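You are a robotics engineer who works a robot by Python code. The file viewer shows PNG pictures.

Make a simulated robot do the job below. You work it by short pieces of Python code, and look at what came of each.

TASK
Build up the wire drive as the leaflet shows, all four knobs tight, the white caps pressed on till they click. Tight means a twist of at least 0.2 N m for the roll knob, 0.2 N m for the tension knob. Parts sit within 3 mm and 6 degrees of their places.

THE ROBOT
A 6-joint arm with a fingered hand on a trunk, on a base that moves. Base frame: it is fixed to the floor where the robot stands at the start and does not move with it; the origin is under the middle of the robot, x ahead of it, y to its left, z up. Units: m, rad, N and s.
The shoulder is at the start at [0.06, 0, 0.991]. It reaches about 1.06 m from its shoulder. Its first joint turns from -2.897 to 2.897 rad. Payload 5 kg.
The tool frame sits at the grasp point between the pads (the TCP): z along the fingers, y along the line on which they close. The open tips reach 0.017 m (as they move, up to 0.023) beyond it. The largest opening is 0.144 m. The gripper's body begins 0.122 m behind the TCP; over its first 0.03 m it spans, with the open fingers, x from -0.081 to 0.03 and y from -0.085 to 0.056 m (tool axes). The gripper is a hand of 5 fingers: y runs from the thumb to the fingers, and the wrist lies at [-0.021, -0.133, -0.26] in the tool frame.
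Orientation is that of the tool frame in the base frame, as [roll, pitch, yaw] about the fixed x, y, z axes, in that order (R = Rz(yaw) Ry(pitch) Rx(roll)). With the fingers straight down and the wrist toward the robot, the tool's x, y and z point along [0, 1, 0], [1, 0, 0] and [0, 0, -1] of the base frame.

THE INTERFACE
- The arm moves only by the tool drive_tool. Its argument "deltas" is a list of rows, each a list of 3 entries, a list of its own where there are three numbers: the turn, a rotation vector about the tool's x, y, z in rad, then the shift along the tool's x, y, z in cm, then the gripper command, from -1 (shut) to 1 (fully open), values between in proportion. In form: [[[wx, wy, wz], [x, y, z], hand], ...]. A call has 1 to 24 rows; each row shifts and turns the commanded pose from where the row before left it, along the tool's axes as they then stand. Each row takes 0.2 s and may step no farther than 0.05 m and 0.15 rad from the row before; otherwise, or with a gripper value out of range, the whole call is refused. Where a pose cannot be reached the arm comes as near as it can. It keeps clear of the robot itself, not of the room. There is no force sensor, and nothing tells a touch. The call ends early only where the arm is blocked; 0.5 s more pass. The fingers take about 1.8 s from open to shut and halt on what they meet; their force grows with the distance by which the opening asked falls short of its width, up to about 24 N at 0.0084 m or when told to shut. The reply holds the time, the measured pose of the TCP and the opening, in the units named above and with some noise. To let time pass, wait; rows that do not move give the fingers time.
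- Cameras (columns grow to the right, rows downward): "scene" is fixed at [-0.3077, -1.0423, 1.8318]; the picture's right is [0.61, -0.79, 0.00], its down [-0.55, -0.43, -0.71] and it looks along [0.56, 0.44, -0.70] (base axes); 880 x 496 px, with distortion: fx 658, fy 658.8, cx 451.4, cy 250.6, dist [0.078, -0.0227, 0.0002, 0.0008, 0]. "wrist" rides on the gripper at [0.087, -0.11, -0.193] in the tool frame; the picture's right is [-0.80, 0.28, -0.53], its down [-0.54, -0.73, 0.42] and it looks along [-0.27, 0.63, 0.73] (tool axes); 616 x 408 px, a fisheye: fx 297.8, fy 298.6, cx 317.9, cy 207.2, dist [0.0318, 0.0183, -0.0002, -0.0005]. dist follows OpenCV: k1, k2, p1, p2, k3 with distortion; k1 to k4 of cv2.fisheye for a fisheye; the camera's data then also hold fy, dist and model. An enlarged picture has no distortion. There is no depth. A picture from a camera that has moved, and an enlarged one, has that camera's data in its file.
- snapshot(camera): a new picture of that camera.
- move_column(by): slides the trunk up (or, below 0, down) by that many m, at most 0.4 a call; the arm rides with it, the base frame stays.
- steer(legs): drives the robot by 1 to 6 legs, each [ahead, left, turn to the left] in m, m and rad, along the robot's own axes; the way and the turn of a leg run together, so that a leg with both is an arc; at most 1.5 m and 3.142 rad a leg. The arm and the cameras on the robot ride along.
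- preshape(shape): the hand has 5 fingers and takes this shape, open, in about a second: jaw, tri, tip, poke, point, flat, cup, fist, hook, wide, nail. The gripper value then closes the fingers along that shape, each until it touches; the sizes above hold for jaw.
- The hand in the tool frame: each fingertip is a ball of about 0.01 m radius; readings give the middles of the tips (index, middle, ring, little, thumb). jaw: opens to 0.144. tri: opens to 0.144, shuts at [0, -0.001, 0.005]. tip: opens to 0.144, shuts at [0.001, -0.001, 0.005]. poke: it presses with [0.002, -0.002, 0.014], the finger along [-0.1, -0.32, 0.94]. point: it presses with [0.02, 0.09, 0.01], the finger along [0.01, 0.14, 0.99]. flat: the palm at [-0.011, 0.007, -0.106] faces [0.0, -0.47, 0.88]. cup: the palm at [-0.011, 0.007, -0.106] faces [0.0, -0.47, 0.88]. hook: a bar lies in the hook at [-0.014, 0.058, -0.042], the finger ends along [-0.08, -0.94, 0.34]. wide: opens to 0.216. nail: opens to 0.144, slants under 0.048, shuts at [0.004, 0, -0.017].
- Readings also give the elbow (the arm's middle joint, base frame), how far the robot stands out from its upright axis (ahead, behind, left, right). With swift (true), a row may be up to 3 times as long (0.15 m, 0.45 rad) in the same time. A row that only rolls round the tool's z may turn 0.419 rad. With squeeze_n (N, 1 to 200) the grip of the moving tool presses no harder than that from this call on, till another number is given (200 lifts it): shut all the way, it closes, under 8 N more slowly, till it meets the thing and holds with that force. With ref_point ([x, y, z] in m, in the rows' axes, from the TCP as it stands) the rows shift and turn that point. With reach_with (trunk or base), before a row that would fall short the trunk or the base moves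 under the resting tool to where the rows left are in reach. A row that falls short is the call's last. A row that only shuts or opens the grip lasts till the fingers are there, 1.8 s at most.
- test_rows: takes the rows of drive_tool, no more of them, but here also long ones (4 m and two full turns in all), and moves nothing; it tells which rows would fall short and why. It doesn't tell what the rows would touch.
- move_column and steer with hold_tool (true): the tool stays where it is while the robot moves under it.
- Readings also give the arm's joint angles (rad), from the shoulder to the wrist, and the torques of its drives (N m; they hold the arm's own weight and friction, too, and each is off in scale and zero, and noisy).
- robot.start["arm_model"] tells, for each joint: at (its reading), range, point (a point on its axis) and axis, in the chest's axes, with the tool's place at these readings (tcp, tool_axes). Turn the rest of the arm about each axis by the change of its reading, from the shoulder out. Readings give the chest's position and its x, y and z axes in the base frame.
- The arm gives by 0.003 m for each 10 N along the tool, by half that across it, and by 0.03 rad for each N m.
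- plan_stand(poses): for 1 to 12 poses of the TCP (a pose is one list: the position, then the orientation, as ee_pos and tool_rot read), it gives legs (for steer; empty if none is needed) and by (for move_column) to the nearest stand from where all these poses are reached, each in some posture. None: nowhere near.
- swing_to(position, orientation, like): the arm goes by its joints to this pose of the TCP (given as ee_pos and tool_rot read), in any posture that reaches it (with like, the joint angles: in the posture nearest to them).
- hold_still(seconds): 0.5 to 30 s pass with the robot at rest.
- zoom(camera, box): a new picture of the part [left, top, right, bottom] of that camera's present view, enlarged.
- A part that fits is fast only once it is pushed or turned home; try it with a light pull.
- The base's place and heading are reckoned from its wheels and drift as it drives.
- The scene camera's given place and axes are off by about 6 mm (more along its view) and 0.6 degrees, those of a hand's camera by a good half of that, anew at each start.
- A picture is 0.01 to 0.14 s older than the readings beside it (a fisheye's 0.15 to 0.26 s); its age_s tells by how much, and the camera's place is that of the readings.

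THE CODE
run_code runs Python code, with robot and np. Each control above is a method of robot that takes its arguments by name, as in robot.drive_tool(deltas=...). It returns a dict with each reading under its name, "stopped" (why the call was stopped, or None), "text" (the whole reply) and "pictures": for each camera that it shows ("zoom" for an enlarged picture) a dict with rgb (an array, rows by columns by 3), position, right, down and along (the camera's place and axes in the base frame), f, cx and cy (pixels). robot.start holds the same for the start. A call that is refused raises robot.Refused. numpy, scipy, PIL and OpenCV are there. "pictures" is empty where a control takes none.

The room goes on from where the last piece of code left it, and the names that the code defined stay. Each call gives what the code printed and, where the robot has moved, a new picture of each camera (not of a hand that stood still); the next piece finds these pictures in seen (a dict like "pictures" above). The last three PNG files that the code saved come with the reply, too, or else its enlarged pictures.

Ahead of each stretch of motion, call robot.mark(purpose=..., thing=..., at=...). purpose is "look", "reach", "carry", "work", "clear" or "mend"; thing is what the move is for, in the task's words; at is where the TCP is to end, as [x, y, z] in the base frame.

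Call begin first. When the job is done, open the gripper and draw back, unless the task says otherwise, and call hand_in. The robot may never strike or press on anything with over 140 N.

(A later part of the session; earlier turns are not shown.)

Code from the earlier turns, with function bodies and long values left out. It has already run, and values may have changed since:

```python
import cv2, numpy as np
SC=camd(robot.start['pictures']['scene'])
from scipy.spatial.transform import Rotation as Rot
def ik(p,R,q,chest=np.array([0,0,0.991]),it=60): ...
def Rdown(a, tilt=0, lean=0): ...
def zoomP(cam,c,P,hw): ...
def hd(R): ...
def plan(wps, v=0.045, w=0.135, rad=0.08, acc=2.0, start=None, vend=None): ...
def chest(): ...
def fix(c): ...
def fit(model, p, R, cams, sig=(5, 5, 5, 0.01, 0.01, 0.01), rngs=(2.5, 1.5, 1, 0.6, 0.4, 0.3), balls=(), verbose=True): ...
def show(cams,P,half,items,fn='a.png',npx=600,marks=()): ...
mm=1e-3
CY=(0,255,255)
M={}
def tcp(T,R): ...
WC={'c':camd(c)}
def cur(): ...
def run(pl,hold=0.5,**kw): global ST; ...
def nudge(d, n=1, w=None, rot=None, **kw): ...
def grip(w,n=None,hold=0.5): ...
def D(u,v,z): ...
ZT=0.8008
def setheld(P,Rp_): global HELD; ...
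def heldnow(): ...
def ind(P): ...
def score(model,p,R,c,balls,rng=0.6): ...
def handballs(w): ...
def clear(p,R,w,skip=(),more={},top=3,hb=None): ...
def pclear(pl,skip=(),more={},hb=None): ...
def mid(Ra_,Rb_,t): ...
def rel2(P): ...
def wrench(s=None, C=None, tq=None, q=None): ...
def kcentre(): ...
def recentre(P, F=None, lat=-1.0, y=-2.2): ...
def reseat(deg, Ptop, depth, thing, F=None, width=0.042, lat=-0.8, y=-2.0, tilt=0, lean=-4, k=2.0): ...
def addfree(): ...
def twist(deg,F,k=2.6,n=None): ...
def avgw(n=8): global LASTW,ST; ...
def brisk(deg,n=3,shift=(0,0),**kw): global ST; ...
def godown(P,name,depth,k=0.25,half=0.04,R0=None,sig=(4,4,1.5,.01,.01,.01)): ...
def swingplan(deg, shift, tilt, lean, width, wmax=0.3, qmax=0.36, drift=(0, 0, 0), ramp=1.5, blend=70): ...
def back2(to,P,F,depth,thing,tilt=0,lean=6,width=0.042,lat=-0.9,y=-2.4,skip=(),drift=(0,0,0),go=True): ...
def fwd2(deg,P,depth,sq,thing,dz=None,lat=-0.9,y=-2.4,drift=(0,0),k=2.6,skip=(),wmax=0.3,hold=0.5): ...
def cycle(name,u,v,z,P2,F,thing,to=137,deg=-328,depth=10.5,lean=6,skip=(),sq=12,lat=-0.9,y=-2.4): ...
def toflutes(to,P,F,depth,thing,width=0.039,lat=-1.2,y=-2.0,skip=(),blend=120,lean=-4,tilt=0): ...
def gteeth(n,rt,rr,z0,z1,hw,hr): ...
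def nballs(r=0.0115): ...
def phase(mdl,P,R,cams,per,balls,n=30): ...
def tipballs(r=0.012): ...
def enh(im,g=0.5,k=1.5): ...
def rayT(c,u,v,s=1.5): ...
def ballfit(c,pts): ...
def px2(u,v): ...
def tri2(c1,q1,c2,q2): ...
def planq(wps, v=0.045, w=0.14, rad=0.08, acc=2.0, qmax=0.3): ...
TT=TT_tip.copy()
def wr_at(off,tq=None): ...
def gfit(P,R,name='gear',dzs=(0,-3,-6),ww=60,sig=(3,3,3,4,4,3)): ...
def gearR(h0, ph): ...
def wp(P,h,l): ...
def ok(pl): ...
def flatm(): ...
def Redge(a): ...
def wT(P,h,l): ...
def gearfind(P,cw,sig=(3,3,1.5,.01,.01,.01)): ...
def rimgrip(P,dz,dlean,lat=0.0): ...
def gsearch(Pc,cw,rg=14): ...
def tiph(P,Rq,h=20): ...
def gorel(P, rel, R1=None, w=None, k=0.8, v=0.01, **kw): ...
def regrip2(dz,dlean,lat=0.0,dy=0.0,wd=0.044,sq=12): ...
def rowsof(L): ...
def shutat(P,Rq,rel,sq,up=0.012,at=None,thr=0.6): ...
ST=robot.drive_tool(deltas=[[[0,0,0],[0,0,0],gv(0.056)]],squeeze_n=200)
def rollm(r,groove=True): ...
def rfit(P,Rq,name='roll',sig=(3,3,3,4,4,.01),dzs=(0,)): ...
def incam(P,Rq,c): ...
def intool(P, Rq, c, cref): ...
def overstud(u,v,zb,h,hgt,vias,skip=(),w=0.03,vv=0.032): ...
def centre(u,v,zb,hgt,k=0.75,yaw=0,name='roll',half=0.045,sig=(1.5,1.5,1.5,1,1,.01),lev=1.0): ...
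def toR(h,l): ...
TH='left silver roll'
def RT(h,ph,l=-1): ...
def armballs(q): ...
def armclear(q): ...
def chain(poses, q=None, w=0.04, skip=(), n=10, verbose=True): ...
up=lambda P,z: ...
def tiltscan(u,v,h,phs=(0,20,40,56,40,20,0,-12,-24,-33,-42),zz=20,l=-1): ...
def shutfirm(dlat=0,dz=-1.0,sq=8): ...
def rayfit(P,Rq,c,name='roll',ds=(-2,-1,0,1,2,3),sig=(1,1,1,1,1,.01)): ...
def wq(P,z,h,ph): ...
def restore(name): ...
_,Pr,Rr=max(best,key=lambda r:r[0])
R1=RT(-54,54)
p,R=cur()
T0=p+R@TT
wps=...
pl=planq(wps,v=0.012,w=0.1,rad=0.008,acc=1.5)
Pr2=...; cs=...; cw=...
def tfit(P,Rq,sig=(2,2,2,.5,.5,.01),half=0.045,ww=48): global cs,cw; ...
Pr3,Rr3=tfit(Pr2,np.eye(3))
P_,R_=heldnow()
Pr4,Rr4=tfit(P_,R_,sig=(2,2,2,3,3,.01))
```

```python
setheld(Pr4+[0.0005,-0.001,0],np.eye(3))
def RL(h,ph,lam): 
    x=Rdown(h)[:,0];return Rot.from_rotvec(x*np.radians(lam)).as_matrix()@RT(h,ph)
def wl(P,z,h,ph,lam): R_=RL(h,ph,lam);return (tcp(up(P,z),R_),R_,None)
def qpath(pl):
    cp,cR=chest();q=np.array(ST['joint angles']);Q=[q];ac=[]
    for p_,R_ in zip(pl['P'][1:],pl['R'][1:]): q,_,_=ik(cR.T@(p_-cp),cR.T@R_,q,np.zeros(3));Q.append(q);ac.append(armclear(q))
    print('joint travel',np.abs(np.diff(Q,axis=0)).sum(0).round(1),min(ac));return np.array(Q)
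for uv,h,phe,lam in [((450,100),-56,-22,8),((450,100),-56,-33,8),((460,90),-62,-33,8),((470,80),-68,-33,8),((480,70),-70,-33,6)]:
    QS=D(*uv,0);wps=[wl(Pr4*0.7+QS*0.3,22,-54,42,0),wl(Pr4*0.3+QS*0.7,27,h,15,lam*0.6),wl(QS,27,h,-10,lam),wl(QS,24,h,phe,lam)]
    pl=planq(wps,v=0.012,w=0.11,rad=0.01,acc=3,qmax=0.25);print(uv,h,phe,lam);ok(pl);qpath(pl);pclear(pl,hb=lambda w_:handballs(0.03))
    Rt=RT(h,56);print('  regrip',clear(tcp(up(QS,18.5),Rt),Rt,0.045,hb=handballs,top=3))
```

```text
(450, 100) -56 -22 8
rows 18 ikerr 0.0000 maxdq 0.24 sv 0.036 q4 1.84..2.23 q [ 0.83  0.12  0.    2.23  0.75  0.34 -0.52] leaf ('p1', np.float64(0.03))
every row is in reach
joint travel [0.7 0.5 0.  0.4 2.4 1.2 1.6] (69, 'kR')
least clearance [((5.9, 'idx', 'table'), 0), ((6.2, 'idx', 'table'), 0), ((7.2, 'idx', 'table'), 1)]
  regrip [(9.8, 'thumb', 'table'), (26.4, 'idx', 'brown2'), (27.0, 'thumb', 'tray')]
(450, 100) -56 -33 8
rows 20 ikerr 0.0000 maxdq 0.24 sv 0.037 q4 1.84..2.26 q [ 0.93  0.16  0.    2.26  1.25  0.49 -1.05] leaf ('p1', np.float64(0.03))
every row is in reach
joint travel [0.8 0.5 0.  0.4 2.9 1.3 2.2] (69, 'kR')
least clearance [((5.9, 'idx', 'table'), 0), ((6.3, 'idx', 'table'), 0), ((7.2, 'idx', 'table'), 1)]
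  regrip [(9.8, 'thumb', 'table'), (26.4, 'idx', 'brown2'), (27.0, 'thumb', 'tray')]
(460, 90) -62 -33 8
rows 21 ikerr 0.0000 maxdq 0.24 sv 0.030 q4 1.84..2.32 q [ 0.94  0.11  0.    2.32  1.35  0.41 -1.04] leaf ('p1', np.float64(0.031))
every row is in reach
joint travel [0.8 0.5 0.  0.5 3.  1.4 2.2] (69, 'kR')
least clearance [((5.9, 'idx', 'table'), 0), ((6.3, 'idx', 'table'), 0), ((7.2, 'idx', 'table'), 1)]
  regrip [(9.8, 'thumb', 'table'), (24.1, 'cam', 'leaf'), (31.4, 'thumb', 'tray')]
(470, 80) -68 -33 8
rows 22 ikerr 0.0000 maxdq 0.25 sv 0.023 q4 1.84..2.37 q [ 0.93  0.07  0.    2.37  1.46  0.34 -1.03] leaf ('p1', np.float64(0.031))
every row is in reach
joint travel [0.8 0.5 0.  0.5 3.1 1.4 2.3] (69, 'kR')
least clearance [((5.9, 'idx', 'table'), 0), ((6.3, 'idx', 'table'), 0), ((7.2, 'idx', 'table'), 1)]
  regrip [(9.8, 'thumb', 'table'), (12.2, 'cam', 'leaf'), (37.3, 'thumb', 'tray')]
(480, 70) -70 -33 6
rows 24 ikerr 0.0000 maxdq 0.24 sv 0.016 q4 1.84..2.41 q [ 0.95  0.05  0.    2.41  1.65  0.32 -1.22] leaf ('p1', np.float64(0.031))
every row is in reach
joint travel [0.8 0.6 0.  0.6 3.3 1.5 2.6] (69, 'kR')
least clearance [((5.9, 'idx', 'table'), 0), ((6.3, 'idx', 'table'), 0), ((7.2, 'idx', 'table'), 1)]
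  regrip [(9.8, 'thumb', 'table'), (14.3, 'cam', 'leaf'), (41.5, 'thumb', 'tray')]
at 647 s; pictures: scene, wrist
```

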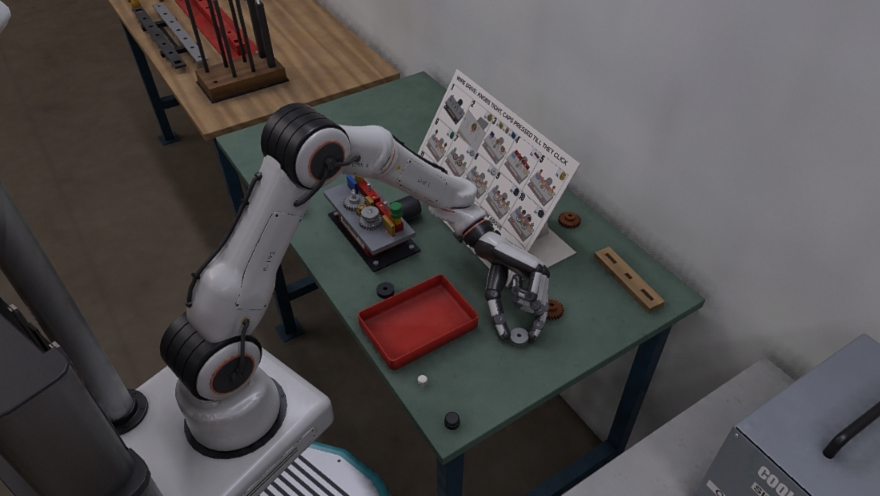

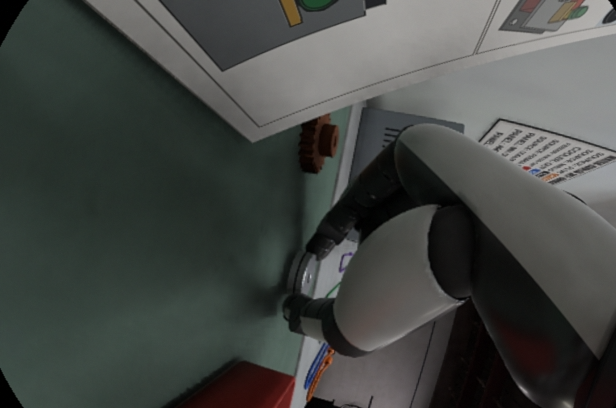

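```python
QS=D(448,102,0);h=-55;lam=8
wps=[wl(Pr4*0.7+QS*0.3,21,-54,42,0),wl(Pr4*0.3+QS*0.7,26,h,15,lam*0.6),wl(QS,26,h,-10,lam),wl(QS,24,h,-30,lam)]
pl=planq(wps,v=0.012,w=0.11,rad=0.01,acc=3,qmax=0.22)
if ok(pl):
    robot.mark(purpose='mend',thing=TH,at=list(map(float,pl['P'][-1])));run(pl);wrench()
    P_,R_=heldnow();Pr5,Rr5=tfit(P_,R_,sig=(2,2,2,4,4,4));print('pinch height',(cur()[0]+cur()[1]@TT)[2]-ZT)
```

```text
rows 20 ikerr 0.0000 maxdq 0.22 sv 0.037 q4 1.84..2.25 q [ 0.9   0.15  0.    2.25  1.14  0.45 -0.95] leaf ('p1', np.float64(0.03))
every row is in reach
t 652.4 p [ 0.3815 -0.6903  0.8305] hd -55.1 zaxis [ 0.3479  0.371  -0.861 ] w 0.0298 idx [0.0002 0.0252 0.0061] thumb [-0.0005 -0.0279  0.0038] stopped None
 err mm [-1.9 -1.1  2. ] rot [-0.003  -0.      0.0065] ee-cam [-0.  -0.  -0.5] tq [0.0, -21.54, -0.64, -14.11, 0.66, 0.48, -0.03]
F uvz [-0.2 -0.1 -1. ] twist 0.01 +- 0.06 res [-0.2  0.4 -1.  -1.4 -0.   0.7]
fit [ 0.3781 -0.6862  0.8286] d mm [-1.14  1.52  0.69] deg [-1.77  2.24 -1.31] inl [0.46]
rel [-3.48 -3.79  1.84] axis [-0.812 -0.563  0.155]
tip heights [7.3, 10.4] in hand [-1.64 -4.99  1.88] [-0.7807 -0.0212 -0.6246]
pinch height 0.026004640940790025
at 652 s; pictures: scene, wrist, a.png
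```

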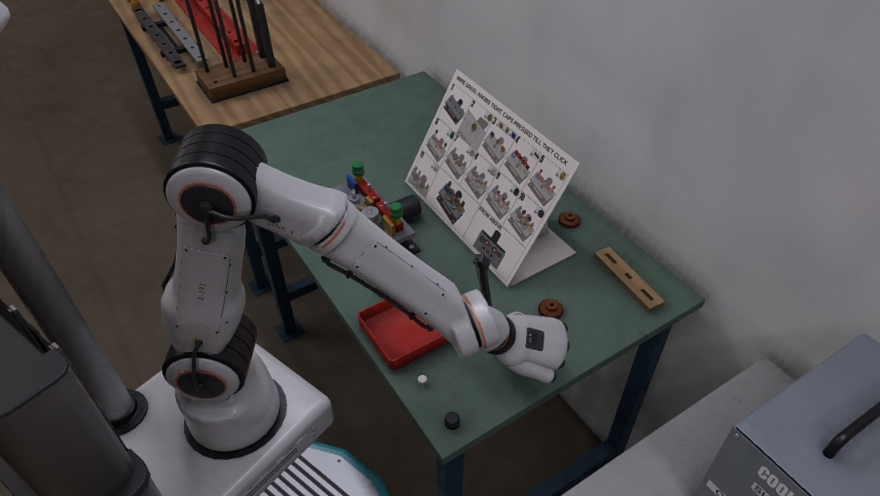

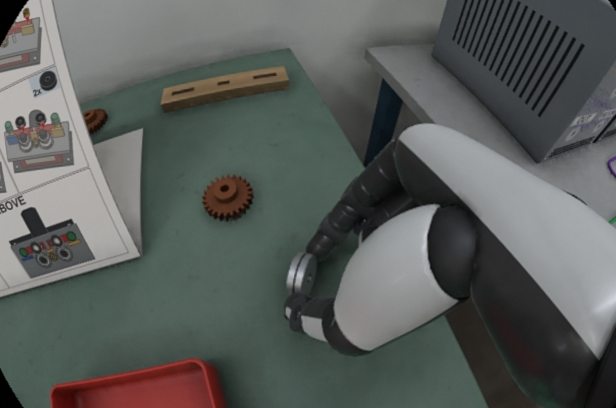

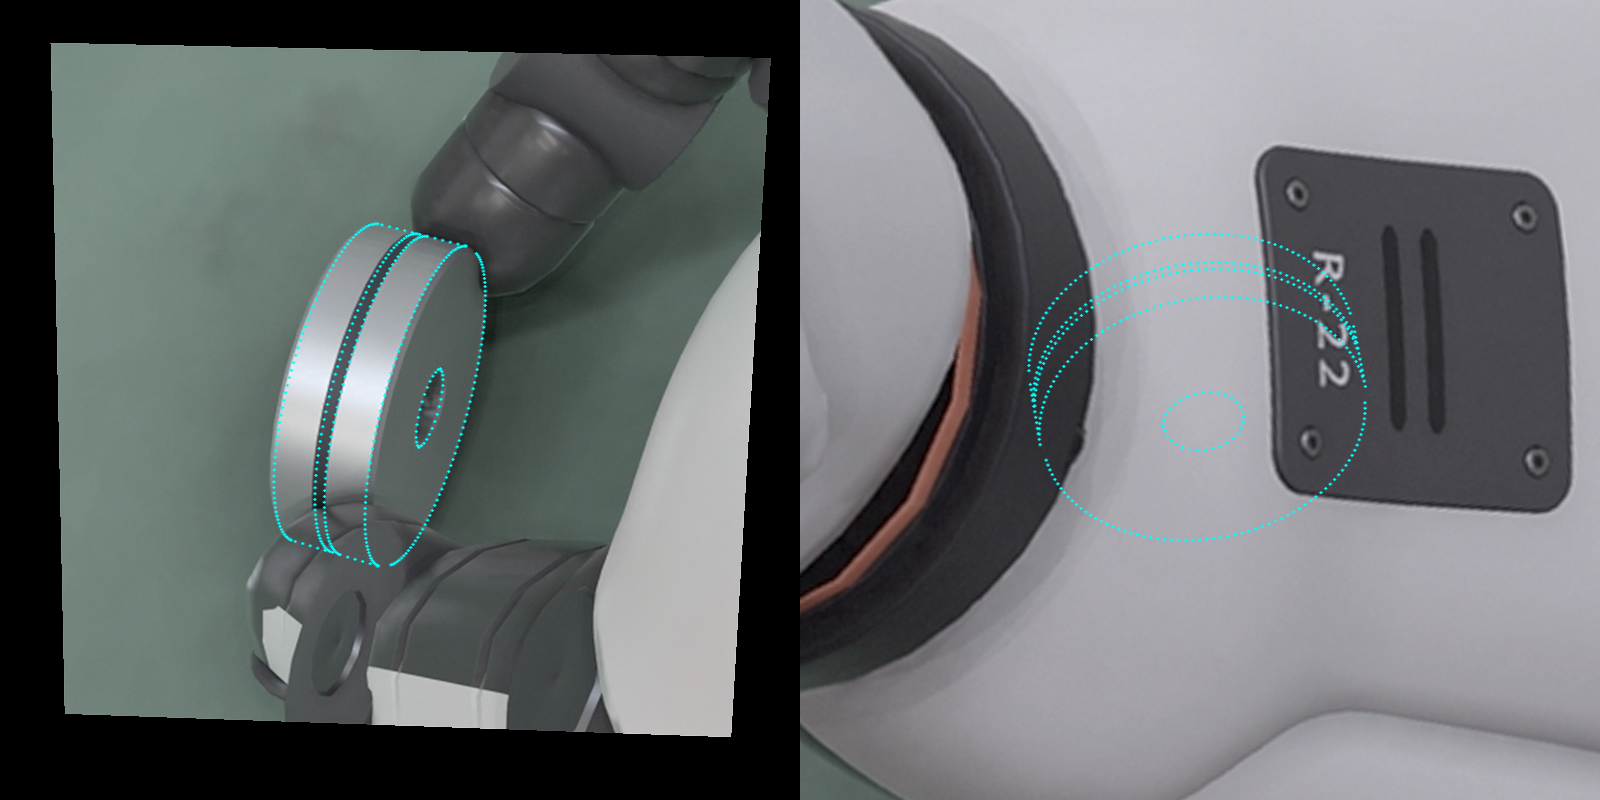

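```python
setheld(Pr5,Rr5);p,R=cur();T0=p+R@TT
pl=planq([wl(T0,22,-55,-35,8),wl(T0,19.0,-55,-35,8)],v=0.003,w=0.06,rad=0.002,acc=1,qmax=0.2)
if ok(pl):
    run(pl);wrench();P_,R_=heldnow();Pr6,Rr6=tfit(P_,R_,sig=(2,2,2,3,3,3));print('pinch height',(cur()[0]+cur()[1]@TT)[2]-ZT)
```

```text
rows 4 ikerr 0.0000 maxdq 0.10 sv 0.050 q4 2.25..2.26 q [ 0.95  0.19  0.    2.26  1.31  0.54 -1.15] leaf ('tip', np.float64(0.141))
every row is in reach
t 653.9 p [ 0.3834 -0.6893  0.8234] hd -55.5 zaxis [ 0.4181  0.4048 -0.8133] w 0.0286 idx [0.0002 0.0252 0.0061] thumb [-0.0016 -0.0271  0.0042] stopped None
 err mm [2.2 1.1 0.3] rot [-0.0048 -0.0052  0.0012] ee-cam [-1.6 -0.9  0.1] tq [0.16, -20.97, -0.51, -12.06, 0.56, 0.77, -0.19]
F uvz [-0.5  0.2  1.6] twist 0.00 +- 0.06 res [-0.3 -0.5 -0.2 -0.4 -0.3  0.3]
fit [ 0.3796 -0.6848  0.8227] d mm [-0.55  0.32  1.17] deg [ 2.27 -3.44 -0.32] inl [0.54]
rel [-3.87 -4.41  2.68] axis [-0.835 -0.551 -0.006]
tip heights [7.3, 10.8] in hand [-1.24 -5.7   0.83] [-0.8237 -0.0182 -0.5668]
pinch height 0.019247738836391304
at 654 s; pictures: scene, wrist, a.png
```

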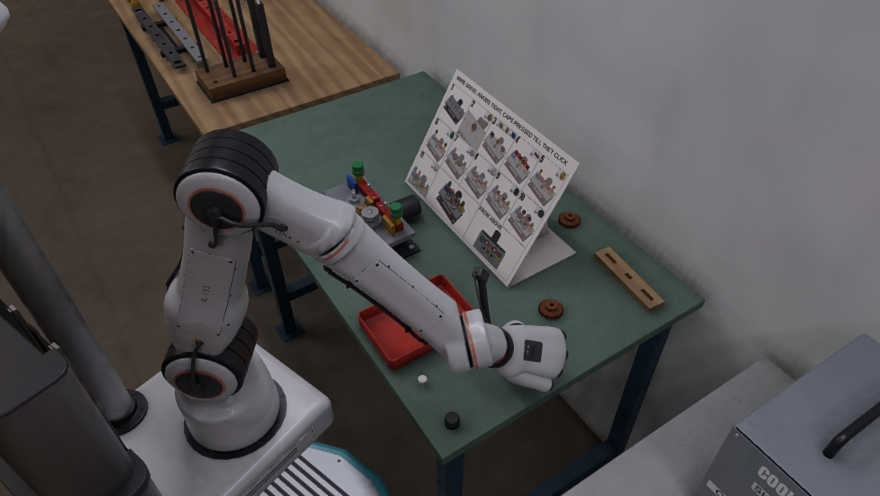

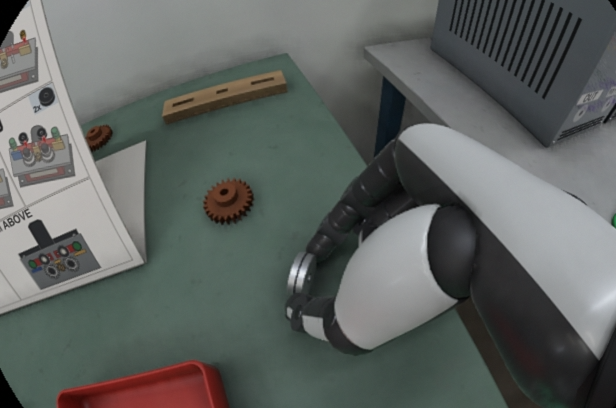

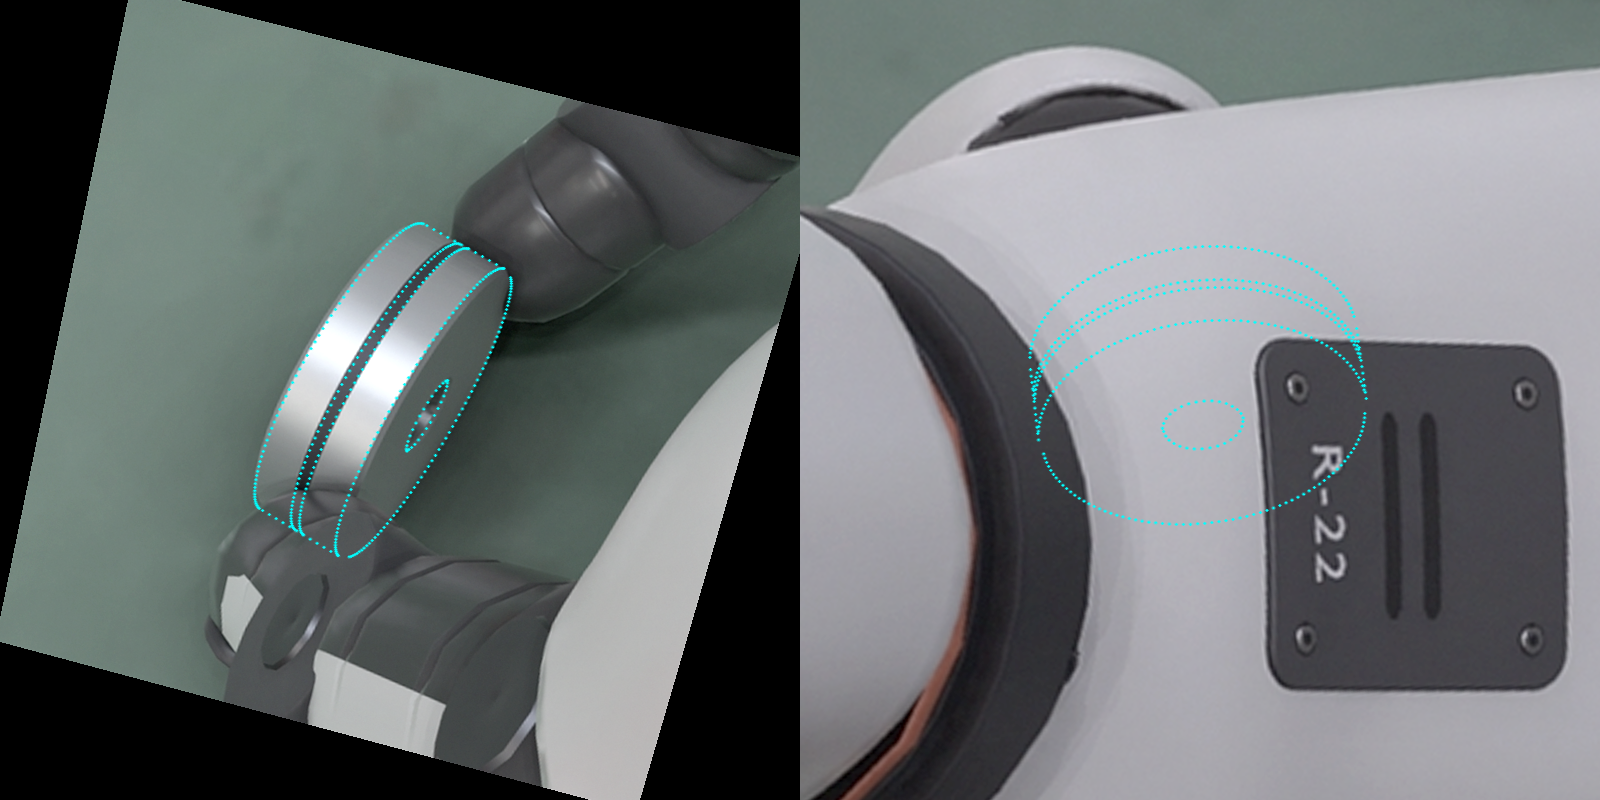

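```python
grip(0.044,200,hold=0.5);wrench()
Pr7,Rr7=tfit(Pr6,Rr6,sig=(3,3,2,2,2,3))
C7=Pr7-Rr7[:,2]*0.006;print(C7,rel2(C7),'heading of its plane',np.degrees(np.arctan2(-Rr7[1,2],-Rr7[0,2]))-90)
```

```text
t 656.2 p [ 0.3827 -0.6901  0.8231] hd -55.6 zaxis [ 0.4171  0.404  -0.8141] w 0.0434 idx [-0.0006  0.0332  0.0064] thumb [ 0.0004 -0.0338  0.0056] stopped None
 err mm [-0.7 -0.8 -0.3] rot [-0.0001  0.0019 -0.0014] ee-cam [-1.7  0.6 -0.8] tq [-0.08, -21.59, -0.75, -12.78, 0.72, 1.1, -0.15]
F uvz [-0.2 -0.2  0.1] twist -0.06 +- 0.06 res [-0.2 -0.2 -0.3 -0.4 -0.1  0.3]
fit [ 0.379  -0.6859  0.8237] d mm [-0.57 -1.1   0.98] deg [ 0.01 -0.02 -0.23] inl [0.63]
rel [-3.92 -4.13  4.01] axis [-0.837 -0.547 -0.007]
tip heights [7.5, 8.5] in hand [-0.52 -5.58 -0.31] [-0.825  -0.0205 -0.5648]
[ 0.3841 -0.6826  0.8237] [ 2.08 -4.    4.05] heading of its plane -56.81647278714878
at 656 s; pictures: scene, wrist, a.png
```

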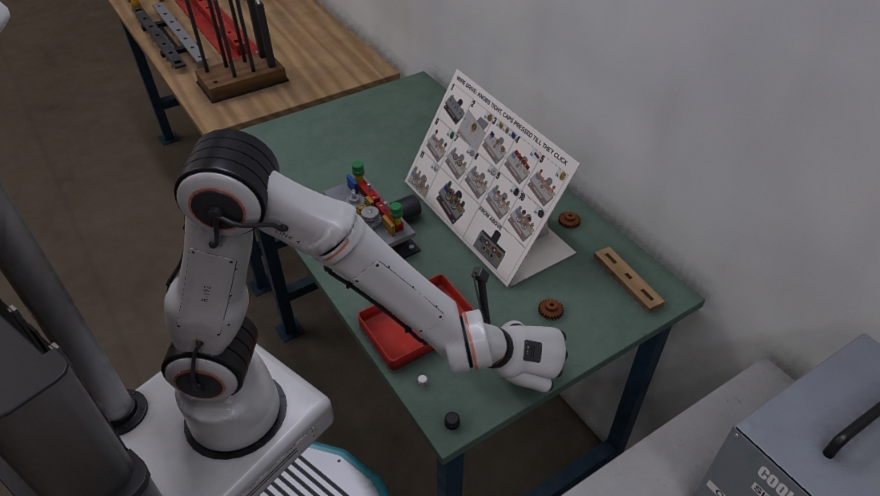

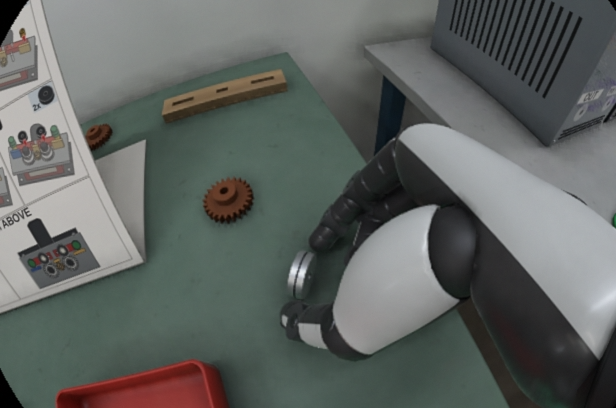

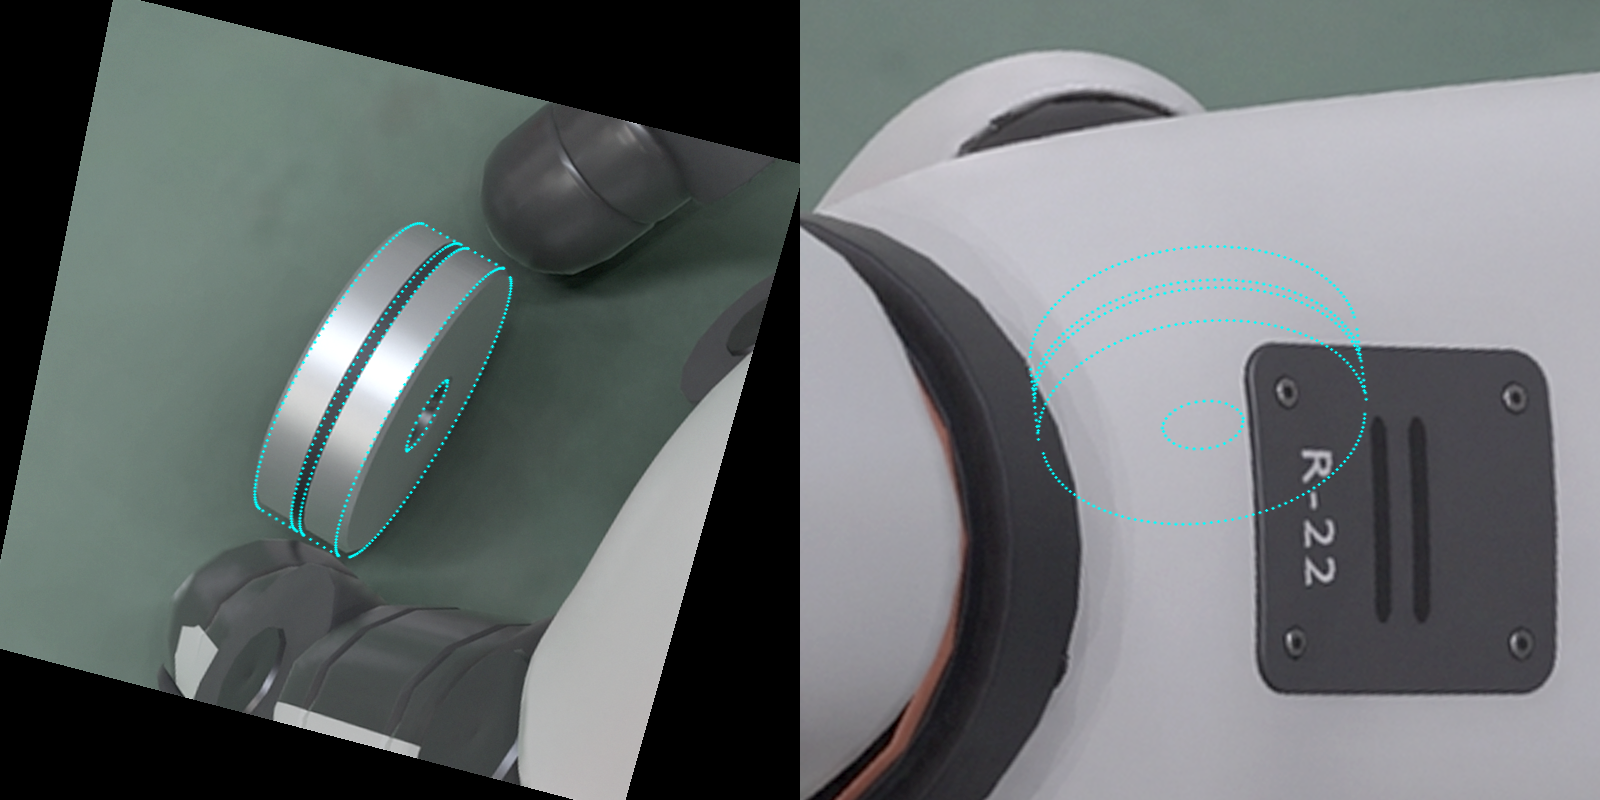

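```python
c0=fix(WC['c']);dv=c0['position']-C7;C8=C7+dv*(0.8206-C7[2])/dv[2];print(C8,rel2(C8))
h=-56.8;e=Rdown(h)[:,1];xp=Rdown(h)[:,0];TQ_=C8+e*0.001+xp*0.0005
def wlw(P,z,h,ph,lam,w): a=wl(P,z,h,ph,lam);return (a[0],a[1],w)
wps=[wlw(TQ_,21,h,-22,8,0.054),wlw(TQ_,21,h,-8,8,None),wlw(TQ_,21,h,15,5,None),wlw(TQ_,20.5,h,38,1.5,None),wlw(TQ_,19.5,h,56,0,0.047)]
pl=planq(wps,v=0.012,w=0.13,rad=0.002,acc=3,qmax=0.24);pclear(pl,hb=handballs,skip=['table']);qpath(pl)
if ok(pl):
    robot.mark(purpose='mend',thing=TH,at=list(map(float,pl['P'][-1])));run(pl);wrench()
    RS=np.c_[e,np.cross(xp,e),xp];PS=C8+xp*0.006
    Pr8,Rr8=tfit(PS,RS,sig=(3,3,2,1,1,3));print('centre rel',rel2(Pr8-Rr8[:,2]*0.006))
```

```text
[ 0.3852 -0.6831  0.8206] [ 2.75 -2.91  0.9 ]
least clearance [((25.3, 'idx', 'brown2'), 19), ((25.4, 'idx', 'brown2'), 19), ((26.7, 'idx', 'brown2'), 18)]
joint travel [0.8 0.5 0.  0.5 3.  1.5 2.3] (65, 'leaf')
rows 20 ikerr 0.0000 maxdq 0.23 sv 0.033 q4 1.80..2.26 q [ 0.16  0.59  0.    1.8  -1.65  1.54  0.74] leaf ('cam', np.float64(0.034))
every row is in reach
t 661.0 p [ 0.3898 -0.6826  0.8237] hd -56.2 zaxis [-0.6835 -0.4623 -0.5649] w 0.0498 idx [0.0003 0.0335 0.0045] thumb [-0.0001 -0.0366  0.0038] stopped None
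 err mm [ 0.  -0.1  0.2] rot [ 0.0059 -0.0044 -0.0041] ee-cam [-1.   0.9  0.7] tq [-0.01, -29.48, -0.6, -11.27, -2.35, 0.91, 0.17]
F uvz [-0.  -0.3  0.6] twist 0.03 +- 0.07 res [ 0.3 -0.6 -0.3  0.4 -0.2 -0.2]
fit [ 0.3924 -0.6773  0.8204] d mm [ 2.17  2.51 -0.18] deg [-0.03  0.06  0.67] inl [0.21]
rel [ 8.71 -1.89 -0.02] axis [ 0.83   0.557 -0.001]
tip heights [3.3, 3.7] in hand [ 5.62 -2.89 -2.38] [ 0.5659 -0.0015 -0.8245]
centre rel [ 2.71 -1.89 -0.01]
at 661 s; pictures: scene, wrist, a.png
```

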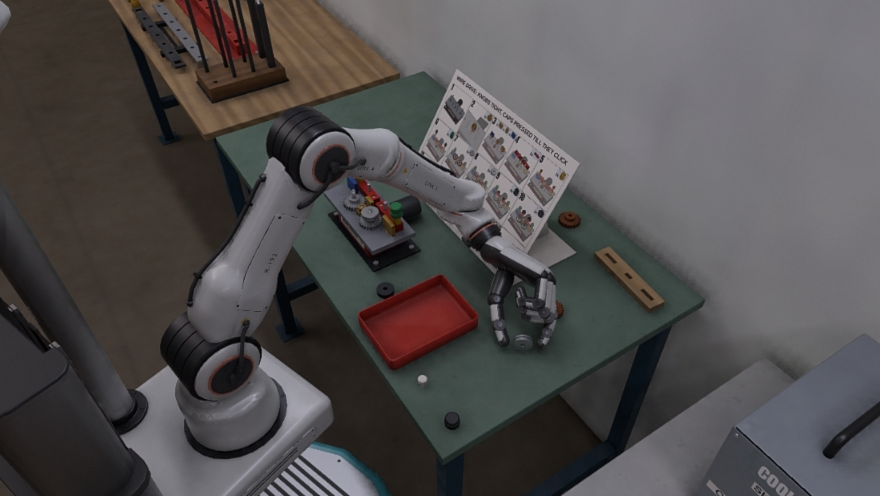

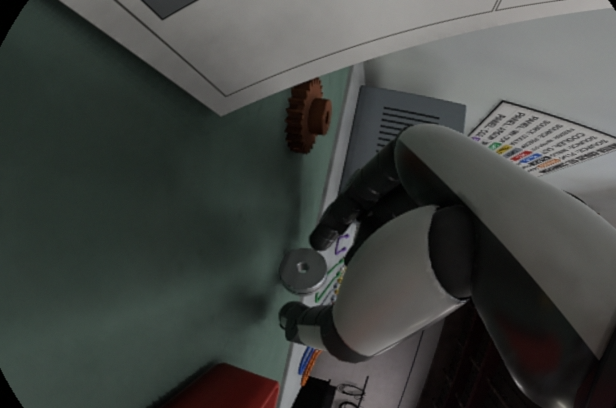

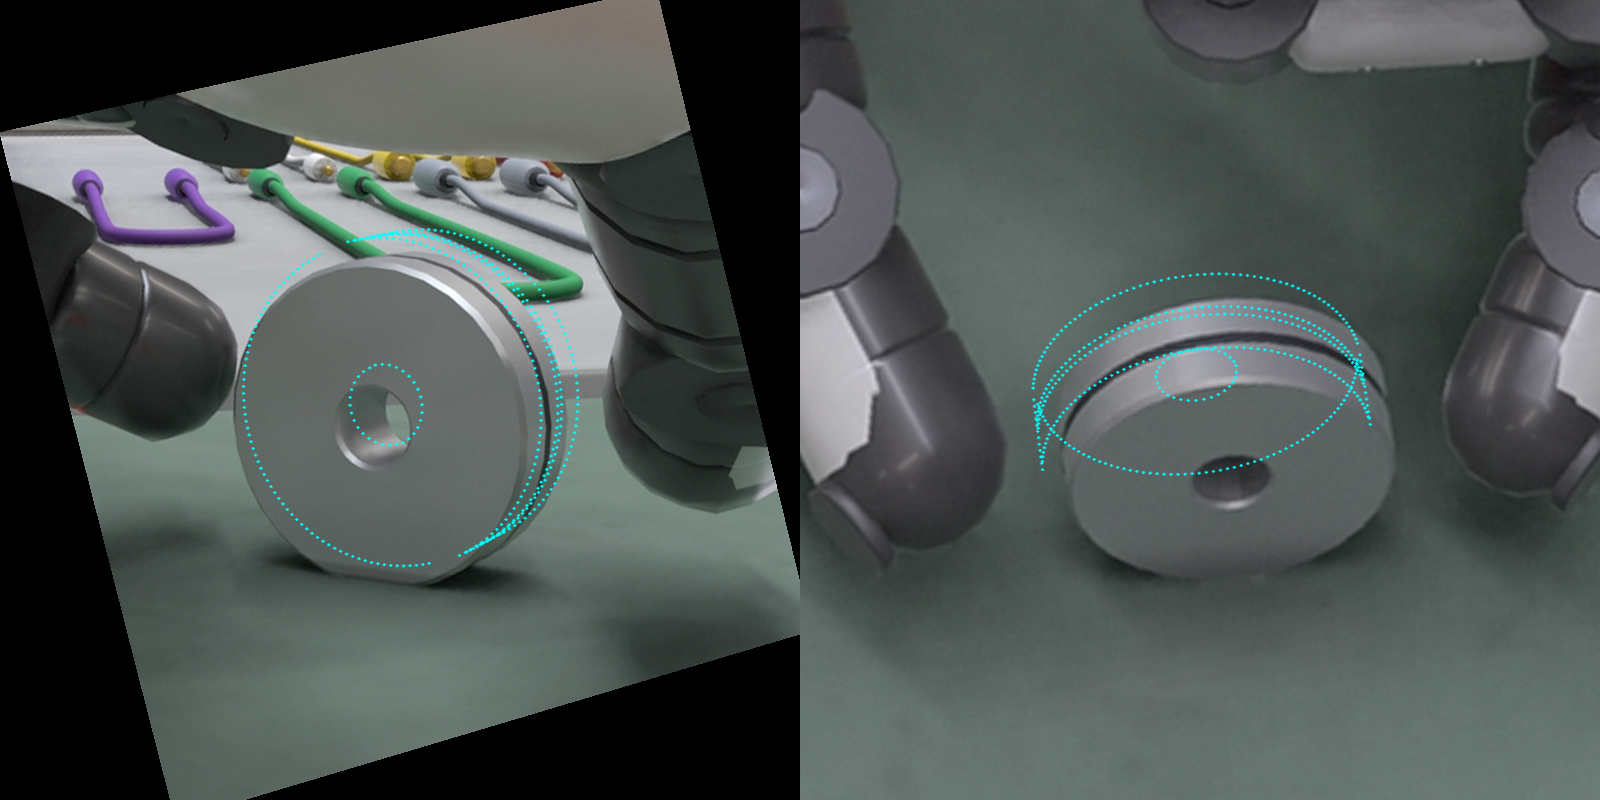

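```python
res=[]
for dl in (-3,-1.5,0):
  for dz in (-2,-3):
    P0=Pr8+xp*dl*mm+[0,0,dz*mm]+e*0.0015
    Pq,Rq=fit(M['roll'],P0,RS,[cw],sig=(3,3,2,1,1,3),rngs=(2,1.2,0.8,0.5,0.3),balls=tipballs(),verbose=False);res.append((score(M['roll'],Pq,Rq,cw,tipballs()),Pq,Rq));print(dl,dz,round(res[-1][0]),Pq,rel2(Pq-Rq[:,2]*0.006),Rq[:,2].round(3))
_,Pr9,Rr9=max(res,key=lambda r:r[0]);tiph(Pr9,Rr9,12)
p,R=cur();ft=np.array(ST['fingertips']);tp=[p+R@ft[0],p+R@ft[4]]
show([cw,cs],Pr9-Rr9[:,2]*0.006,0.045,[(M['roll'],Pr9,Rr9,CY)],npx=800,marks=tp)
```

```text
-3 -2 338 [ 0.3937 -0.6777  0.818 ] [ 3.54 -0.96 -2.44] [ 0.839  0.545 -0.001]
-3 -3 336 [ 0.3937 -0.6777  0.818 ] [ 3.52 -0.95 -2.45] [ 0.838  0.545 -0.001]
-1.5 -2 337 [ 0.3937 -0.6776  0.818 ] [ 3.6  -0.99 -2.43] [ 0.839  0.544 -0.001]
-1.5 -3 337 [ 0.3937 -0.6777  0.818 ] [ 3.58 -0.98 -2.44] [ 0.839  0.545 -0.001]
0 -2 338 [ 0.3938 -0.6776  0.818 ] [ 3.67 -1.02 -2.42] [ 0.839  0.544 -0.001]
0 -3 338 [ 0.3938 -0.6776  0.818 ] [ 3.65 -1.01 -2.42] [ 0.839  0.544 -0.001]
tip heights [2.9, 2.2] in hand [ 8.15 -1.95 -1.81] [ 0.5661  0.0144 -0.8242]
at 661 s; pictures: a.png
```

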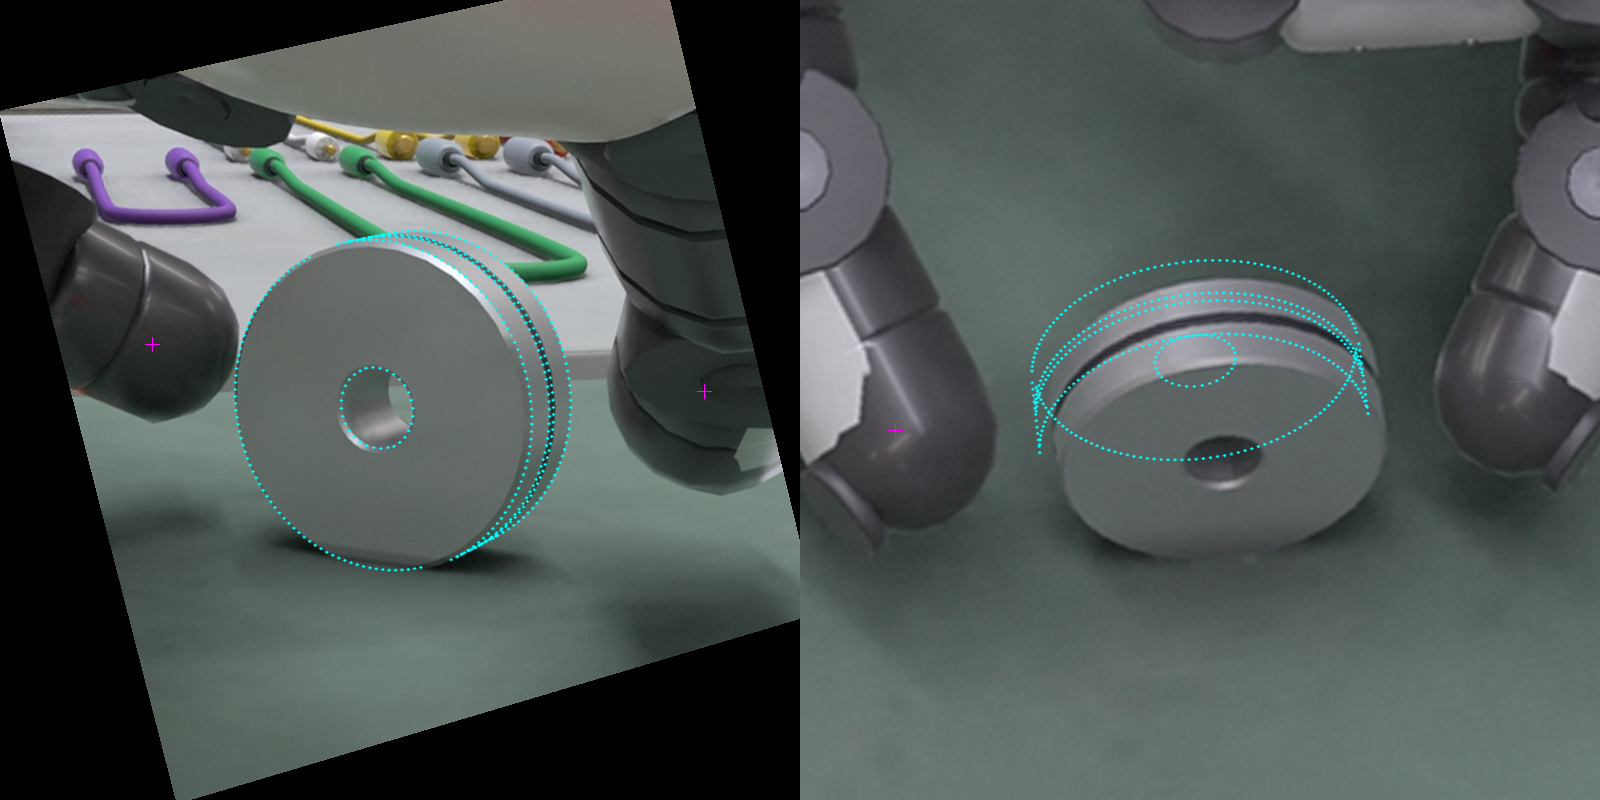

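```python
C9=Pr9-Rr9[:,2]*0.006-xp*0.0012+e*0.0005
p,R=cur();T0=p+R@TT;T1=C9+xp*0.0013+e*0.0012+[0,0,-0.0002];print((T1-T0)*1000)
run(plan([(tcp(T1,R),R,0.040)],v=0.003,acc=1),hold=0.5)
Pr10,Rr10=tfit(Pr9,Rr9,sig=(2,2,1,1,1,2));print('centre rel',rel2(Pr10-Rr10[:,2]*0.006))
p,R=cur();ft=np.array(ST['fingertips']);tp=[p+R@ft[0],p+R@ft[4]]
show([cw,cs],Pr10-Rr10[:,2]*0.006,0.045,[(M['roll'],Pr10,Rr10,CY)],npx=800,marks=tp)
```

```text
[ 3.4954  1.5163 -2.6157]
t 662.6 p [ 0.3928 -0.6808  0.8212] hd -56.2 zaxis [-0.6836 -0.4624 -0.5647] w 0.0402 idx [-0.0002  0.0289  0.0053] thumb [-0.0006 -0.0276  0.0032] stopped None
 err mm [-0.4  0.3  0.1] rot [-0.0002  0.0001 -0.    ] ee-cam [-1.   0.8  0.7] tq [0.12, -30.0, -0.41, -11.11, -2.29, 0.99, 0.11]
fit [ 0.3937 -0.6789  0.8189] d mm [-0.07 -1.27  0.93] deg [-0.05  0.08 -1.7 ] inl [0.7]
rel [ 5.33 -0.14  1.06] axis [ 0.855  0.519 -0.003]
tip heights [7.1, 6.1] in hand [ 2.84 -1.13 -0.2 ] [ 0.5669  0.044  -0.8226]
centre rel [-0.66 -0.4   1.07]
at 663 s; pictures: scene, wrist, a.png
```

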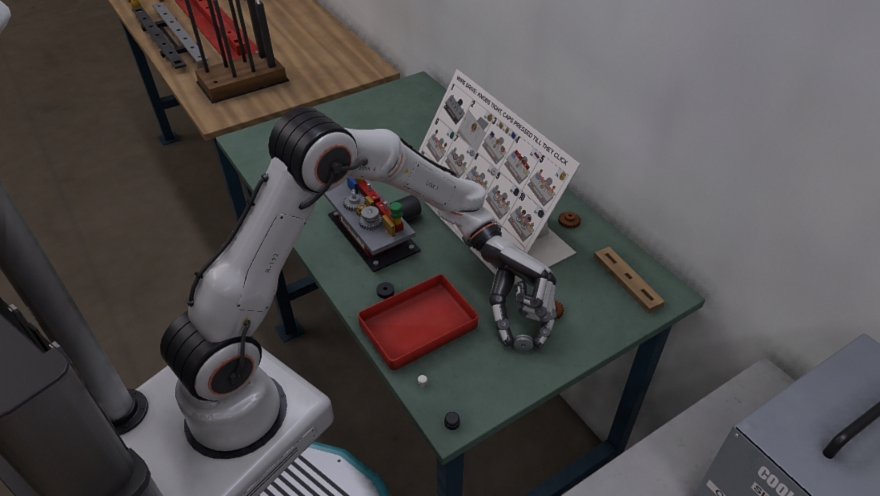

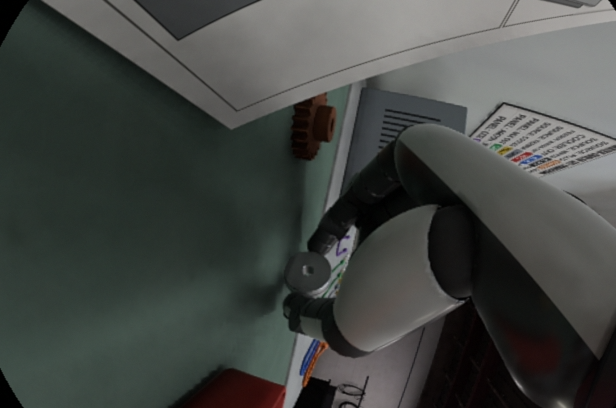

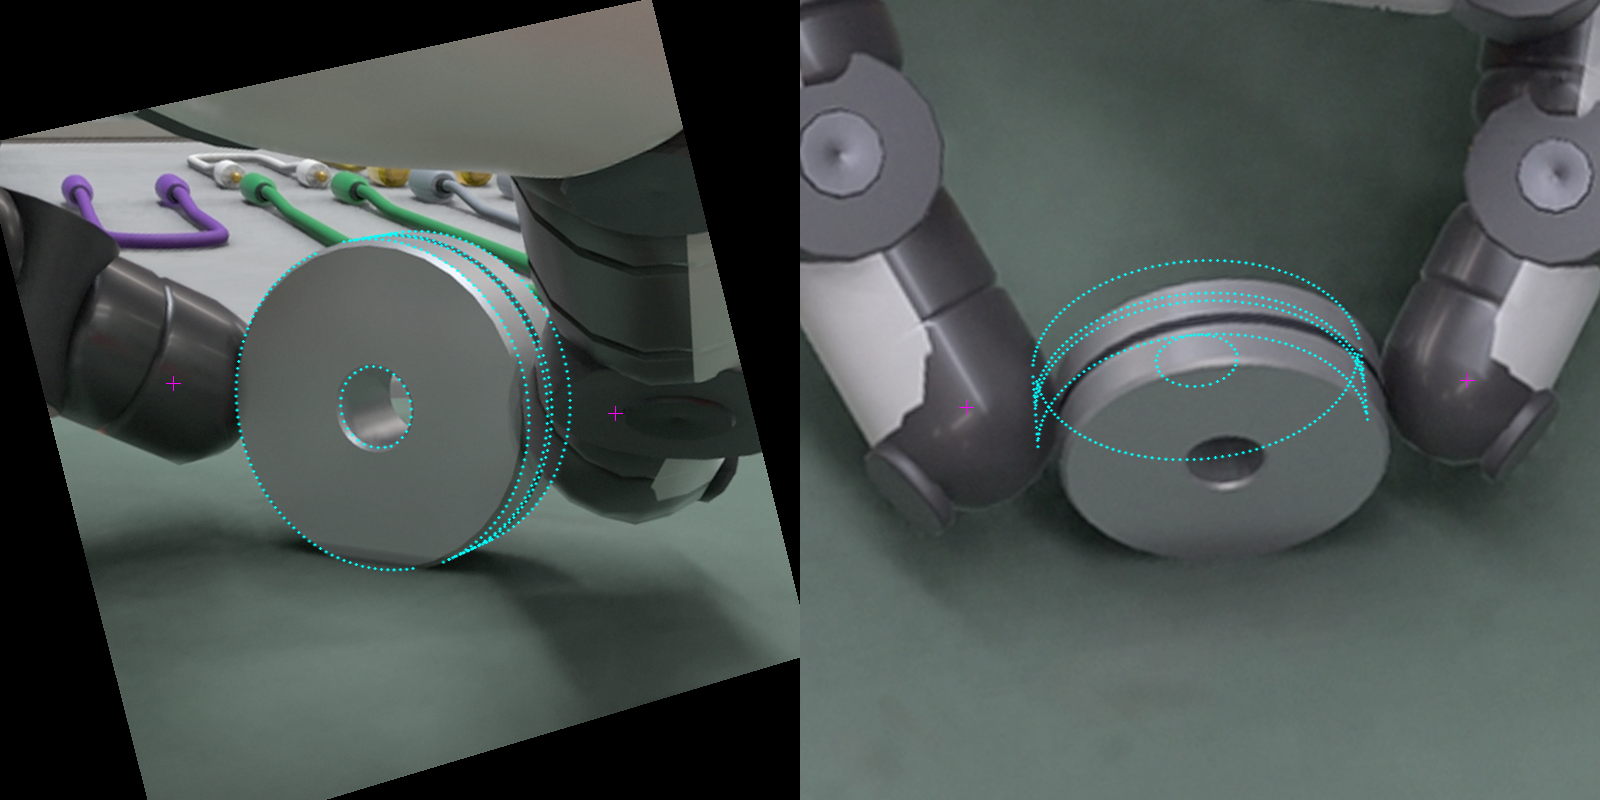

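```python
p,R=cur()
run(dict(rows=[[[0,0,0],[0,0,0],-1],[[0,0,0],[0,0,0],-1]],P=[p],R=[R],w=0),hold=0,squeeze_n=12)
setheld(Pr10,Rr10)
robot.mark(purpose='carry',thing=TH,at=list(map(float,tcp(D(-36.58,0,30),RT(-108,-34)))));nudge([0,0,0.010],3);wrench()
P_,R_=heldnow();Pr11,Rr11=tfit(P_,R_,sig=(2,2,2,2,2,2));print('centre rel',rel2(Pr11-Rr11[:,2]*0.006));setheld(Pr11,Rr11)
cp,cR=chest()
q0=np.array([-0.77,0.35,0.,1.83,-1.32,1.79,2.6])
for h in (-60,-70,-80,-90,-100,-108,-116,-124):
    Rt=RT(h,-34);o=[]
    for zb in (20,23,26): o.append(min(clear(tcp(D(-36.58,0,zb+7),Rt),Rt,w,skip=['rL','hubL'],hb=handballs,top=1)[0] for w in (0.031,0.041)))
    pt=tcp(D(-36.58,0,30),Rt);q,e_,sv=ik(cR.T@(pt-cp),cR.T@Rt,q0,np.zeros(3));print(h,o,q.round(2),round(e_,4))
```

```text
t 663.7 p [ 0.3928 -0.6808  0.8212] hd -56.2 zaxis [-0.6838 -0.4622 -0.5646] w 0.0373 idx [0.0012 0.0271 0.0043] thumb [-0.0001 -0.0267  0.003 ] stopped None
 err mm [-0.1 -0.1  0. ] rot [ 0.      0.0002 -0.0003] ee-cam [-1.1  0.7  0.8] tq [-0.39, -29.11, -0.44, -11.21, -2.33, 0.89, 0.1]
t 665.1 p [ 0.3913 -0.6796  0.8305] hd -56.2 zaxis [-0.6832 -0.4631 -0.5646] w 0.0373 idx [0.0012 0.0271 0.0043] thumb [-0.0001 -0.0267  0.003 ] stopped None
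 err mm [-1.4  1.2 -0.7] rot [-0.0008 -0.0006  0.0007] ee-cam [0.7 0.5 1.1] tq [-0.02, -29.52, -0.44, -11.6, -2.5, 0.96, 0.09]
F uvz [ 0.   0.1 -0.4] twist -0.03 +- 0.07 res [ 0.2 -0.  -0.7  0.4 -0.1 -0.3]
fit [ 0.3927 -0.6772  0.8281] d mm [ 0.48  0.44 -0.11] deg [ 0.59 -0.97  0.45] inl [0.66]
rel [ 6.06 -0.26  0.93] axis [0.85  0.526 0.017]
tip heights [7.6, 6.1] in hand [ 3.35 -1.25 -0.73] [ 0.5505  0.036  -0.8341]
centre rel [ 0.07 -0.47  0.83]
-60 [(-8.5, 'idx', 'gM'), (-6.9, 'idx', 'gM'), (-5.0, 'idx', 'gM')] [-0.66 -0.07  0.    2.36 -1.45  0.94  2.54] 0.0
-70 [(-11.0, 'idx', 'gM'), (-9.1, 'idx', 'gM'), (-7.8, 'idx', 'gM')] [-0.72  0.01  0.    2.27 -1.41  1.13  2.57] 0.0
-80 [(-9.3, 'idx', 'gM'), (-9.3, 'idx', 'gM'), (-7.9, 'idx', 'gM')] [-0.76  0.1   0.    2.17 -1.37  1.31  2.58] 0.0
-90 [(-4.4, 'idx', 'gM'), (-4.4, 'idx', 'gM'), (-4.1, 'idx', 'gM')] [-0.77  0.19  0.    2.06 -1.34  1.48  2.59] 0.0
-100 [(-2.3, 'idx', 'phub'), (0.7, 'idx', 'phub'), (1.0, 'idx', 'gM')] [-0.78  0.28  0.    1.93 -1.31  1.65  2.6 ] 0.0
-108 [(-2.3, 'idx', 'phub'), (0.7, 'idx', 'phub'), (3.7, 'idx', 'phub')] [-0.77  0.35  0.    1.83 -1.3   1.77  2.6 ] 0.0
-116 [(-2.3, 'idx', 'phub'), (0.7, 'idx', 'phub'), (1.3, 'thumb', 'gL')] [-0.75  0.42  0.    1.73 -1.29  1.9   2.59] 0.0
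-124 [(-3.0, 'thumb', 'gL'), (-3.0, 'thumb', 'gL'), (-2.9, 'thumb', 'gL')] [-0.73  0.49  0.    1.62 -1.29  2.03  2.58] 0.0
at 665 s; pictures: scene, wrist, a.png
```

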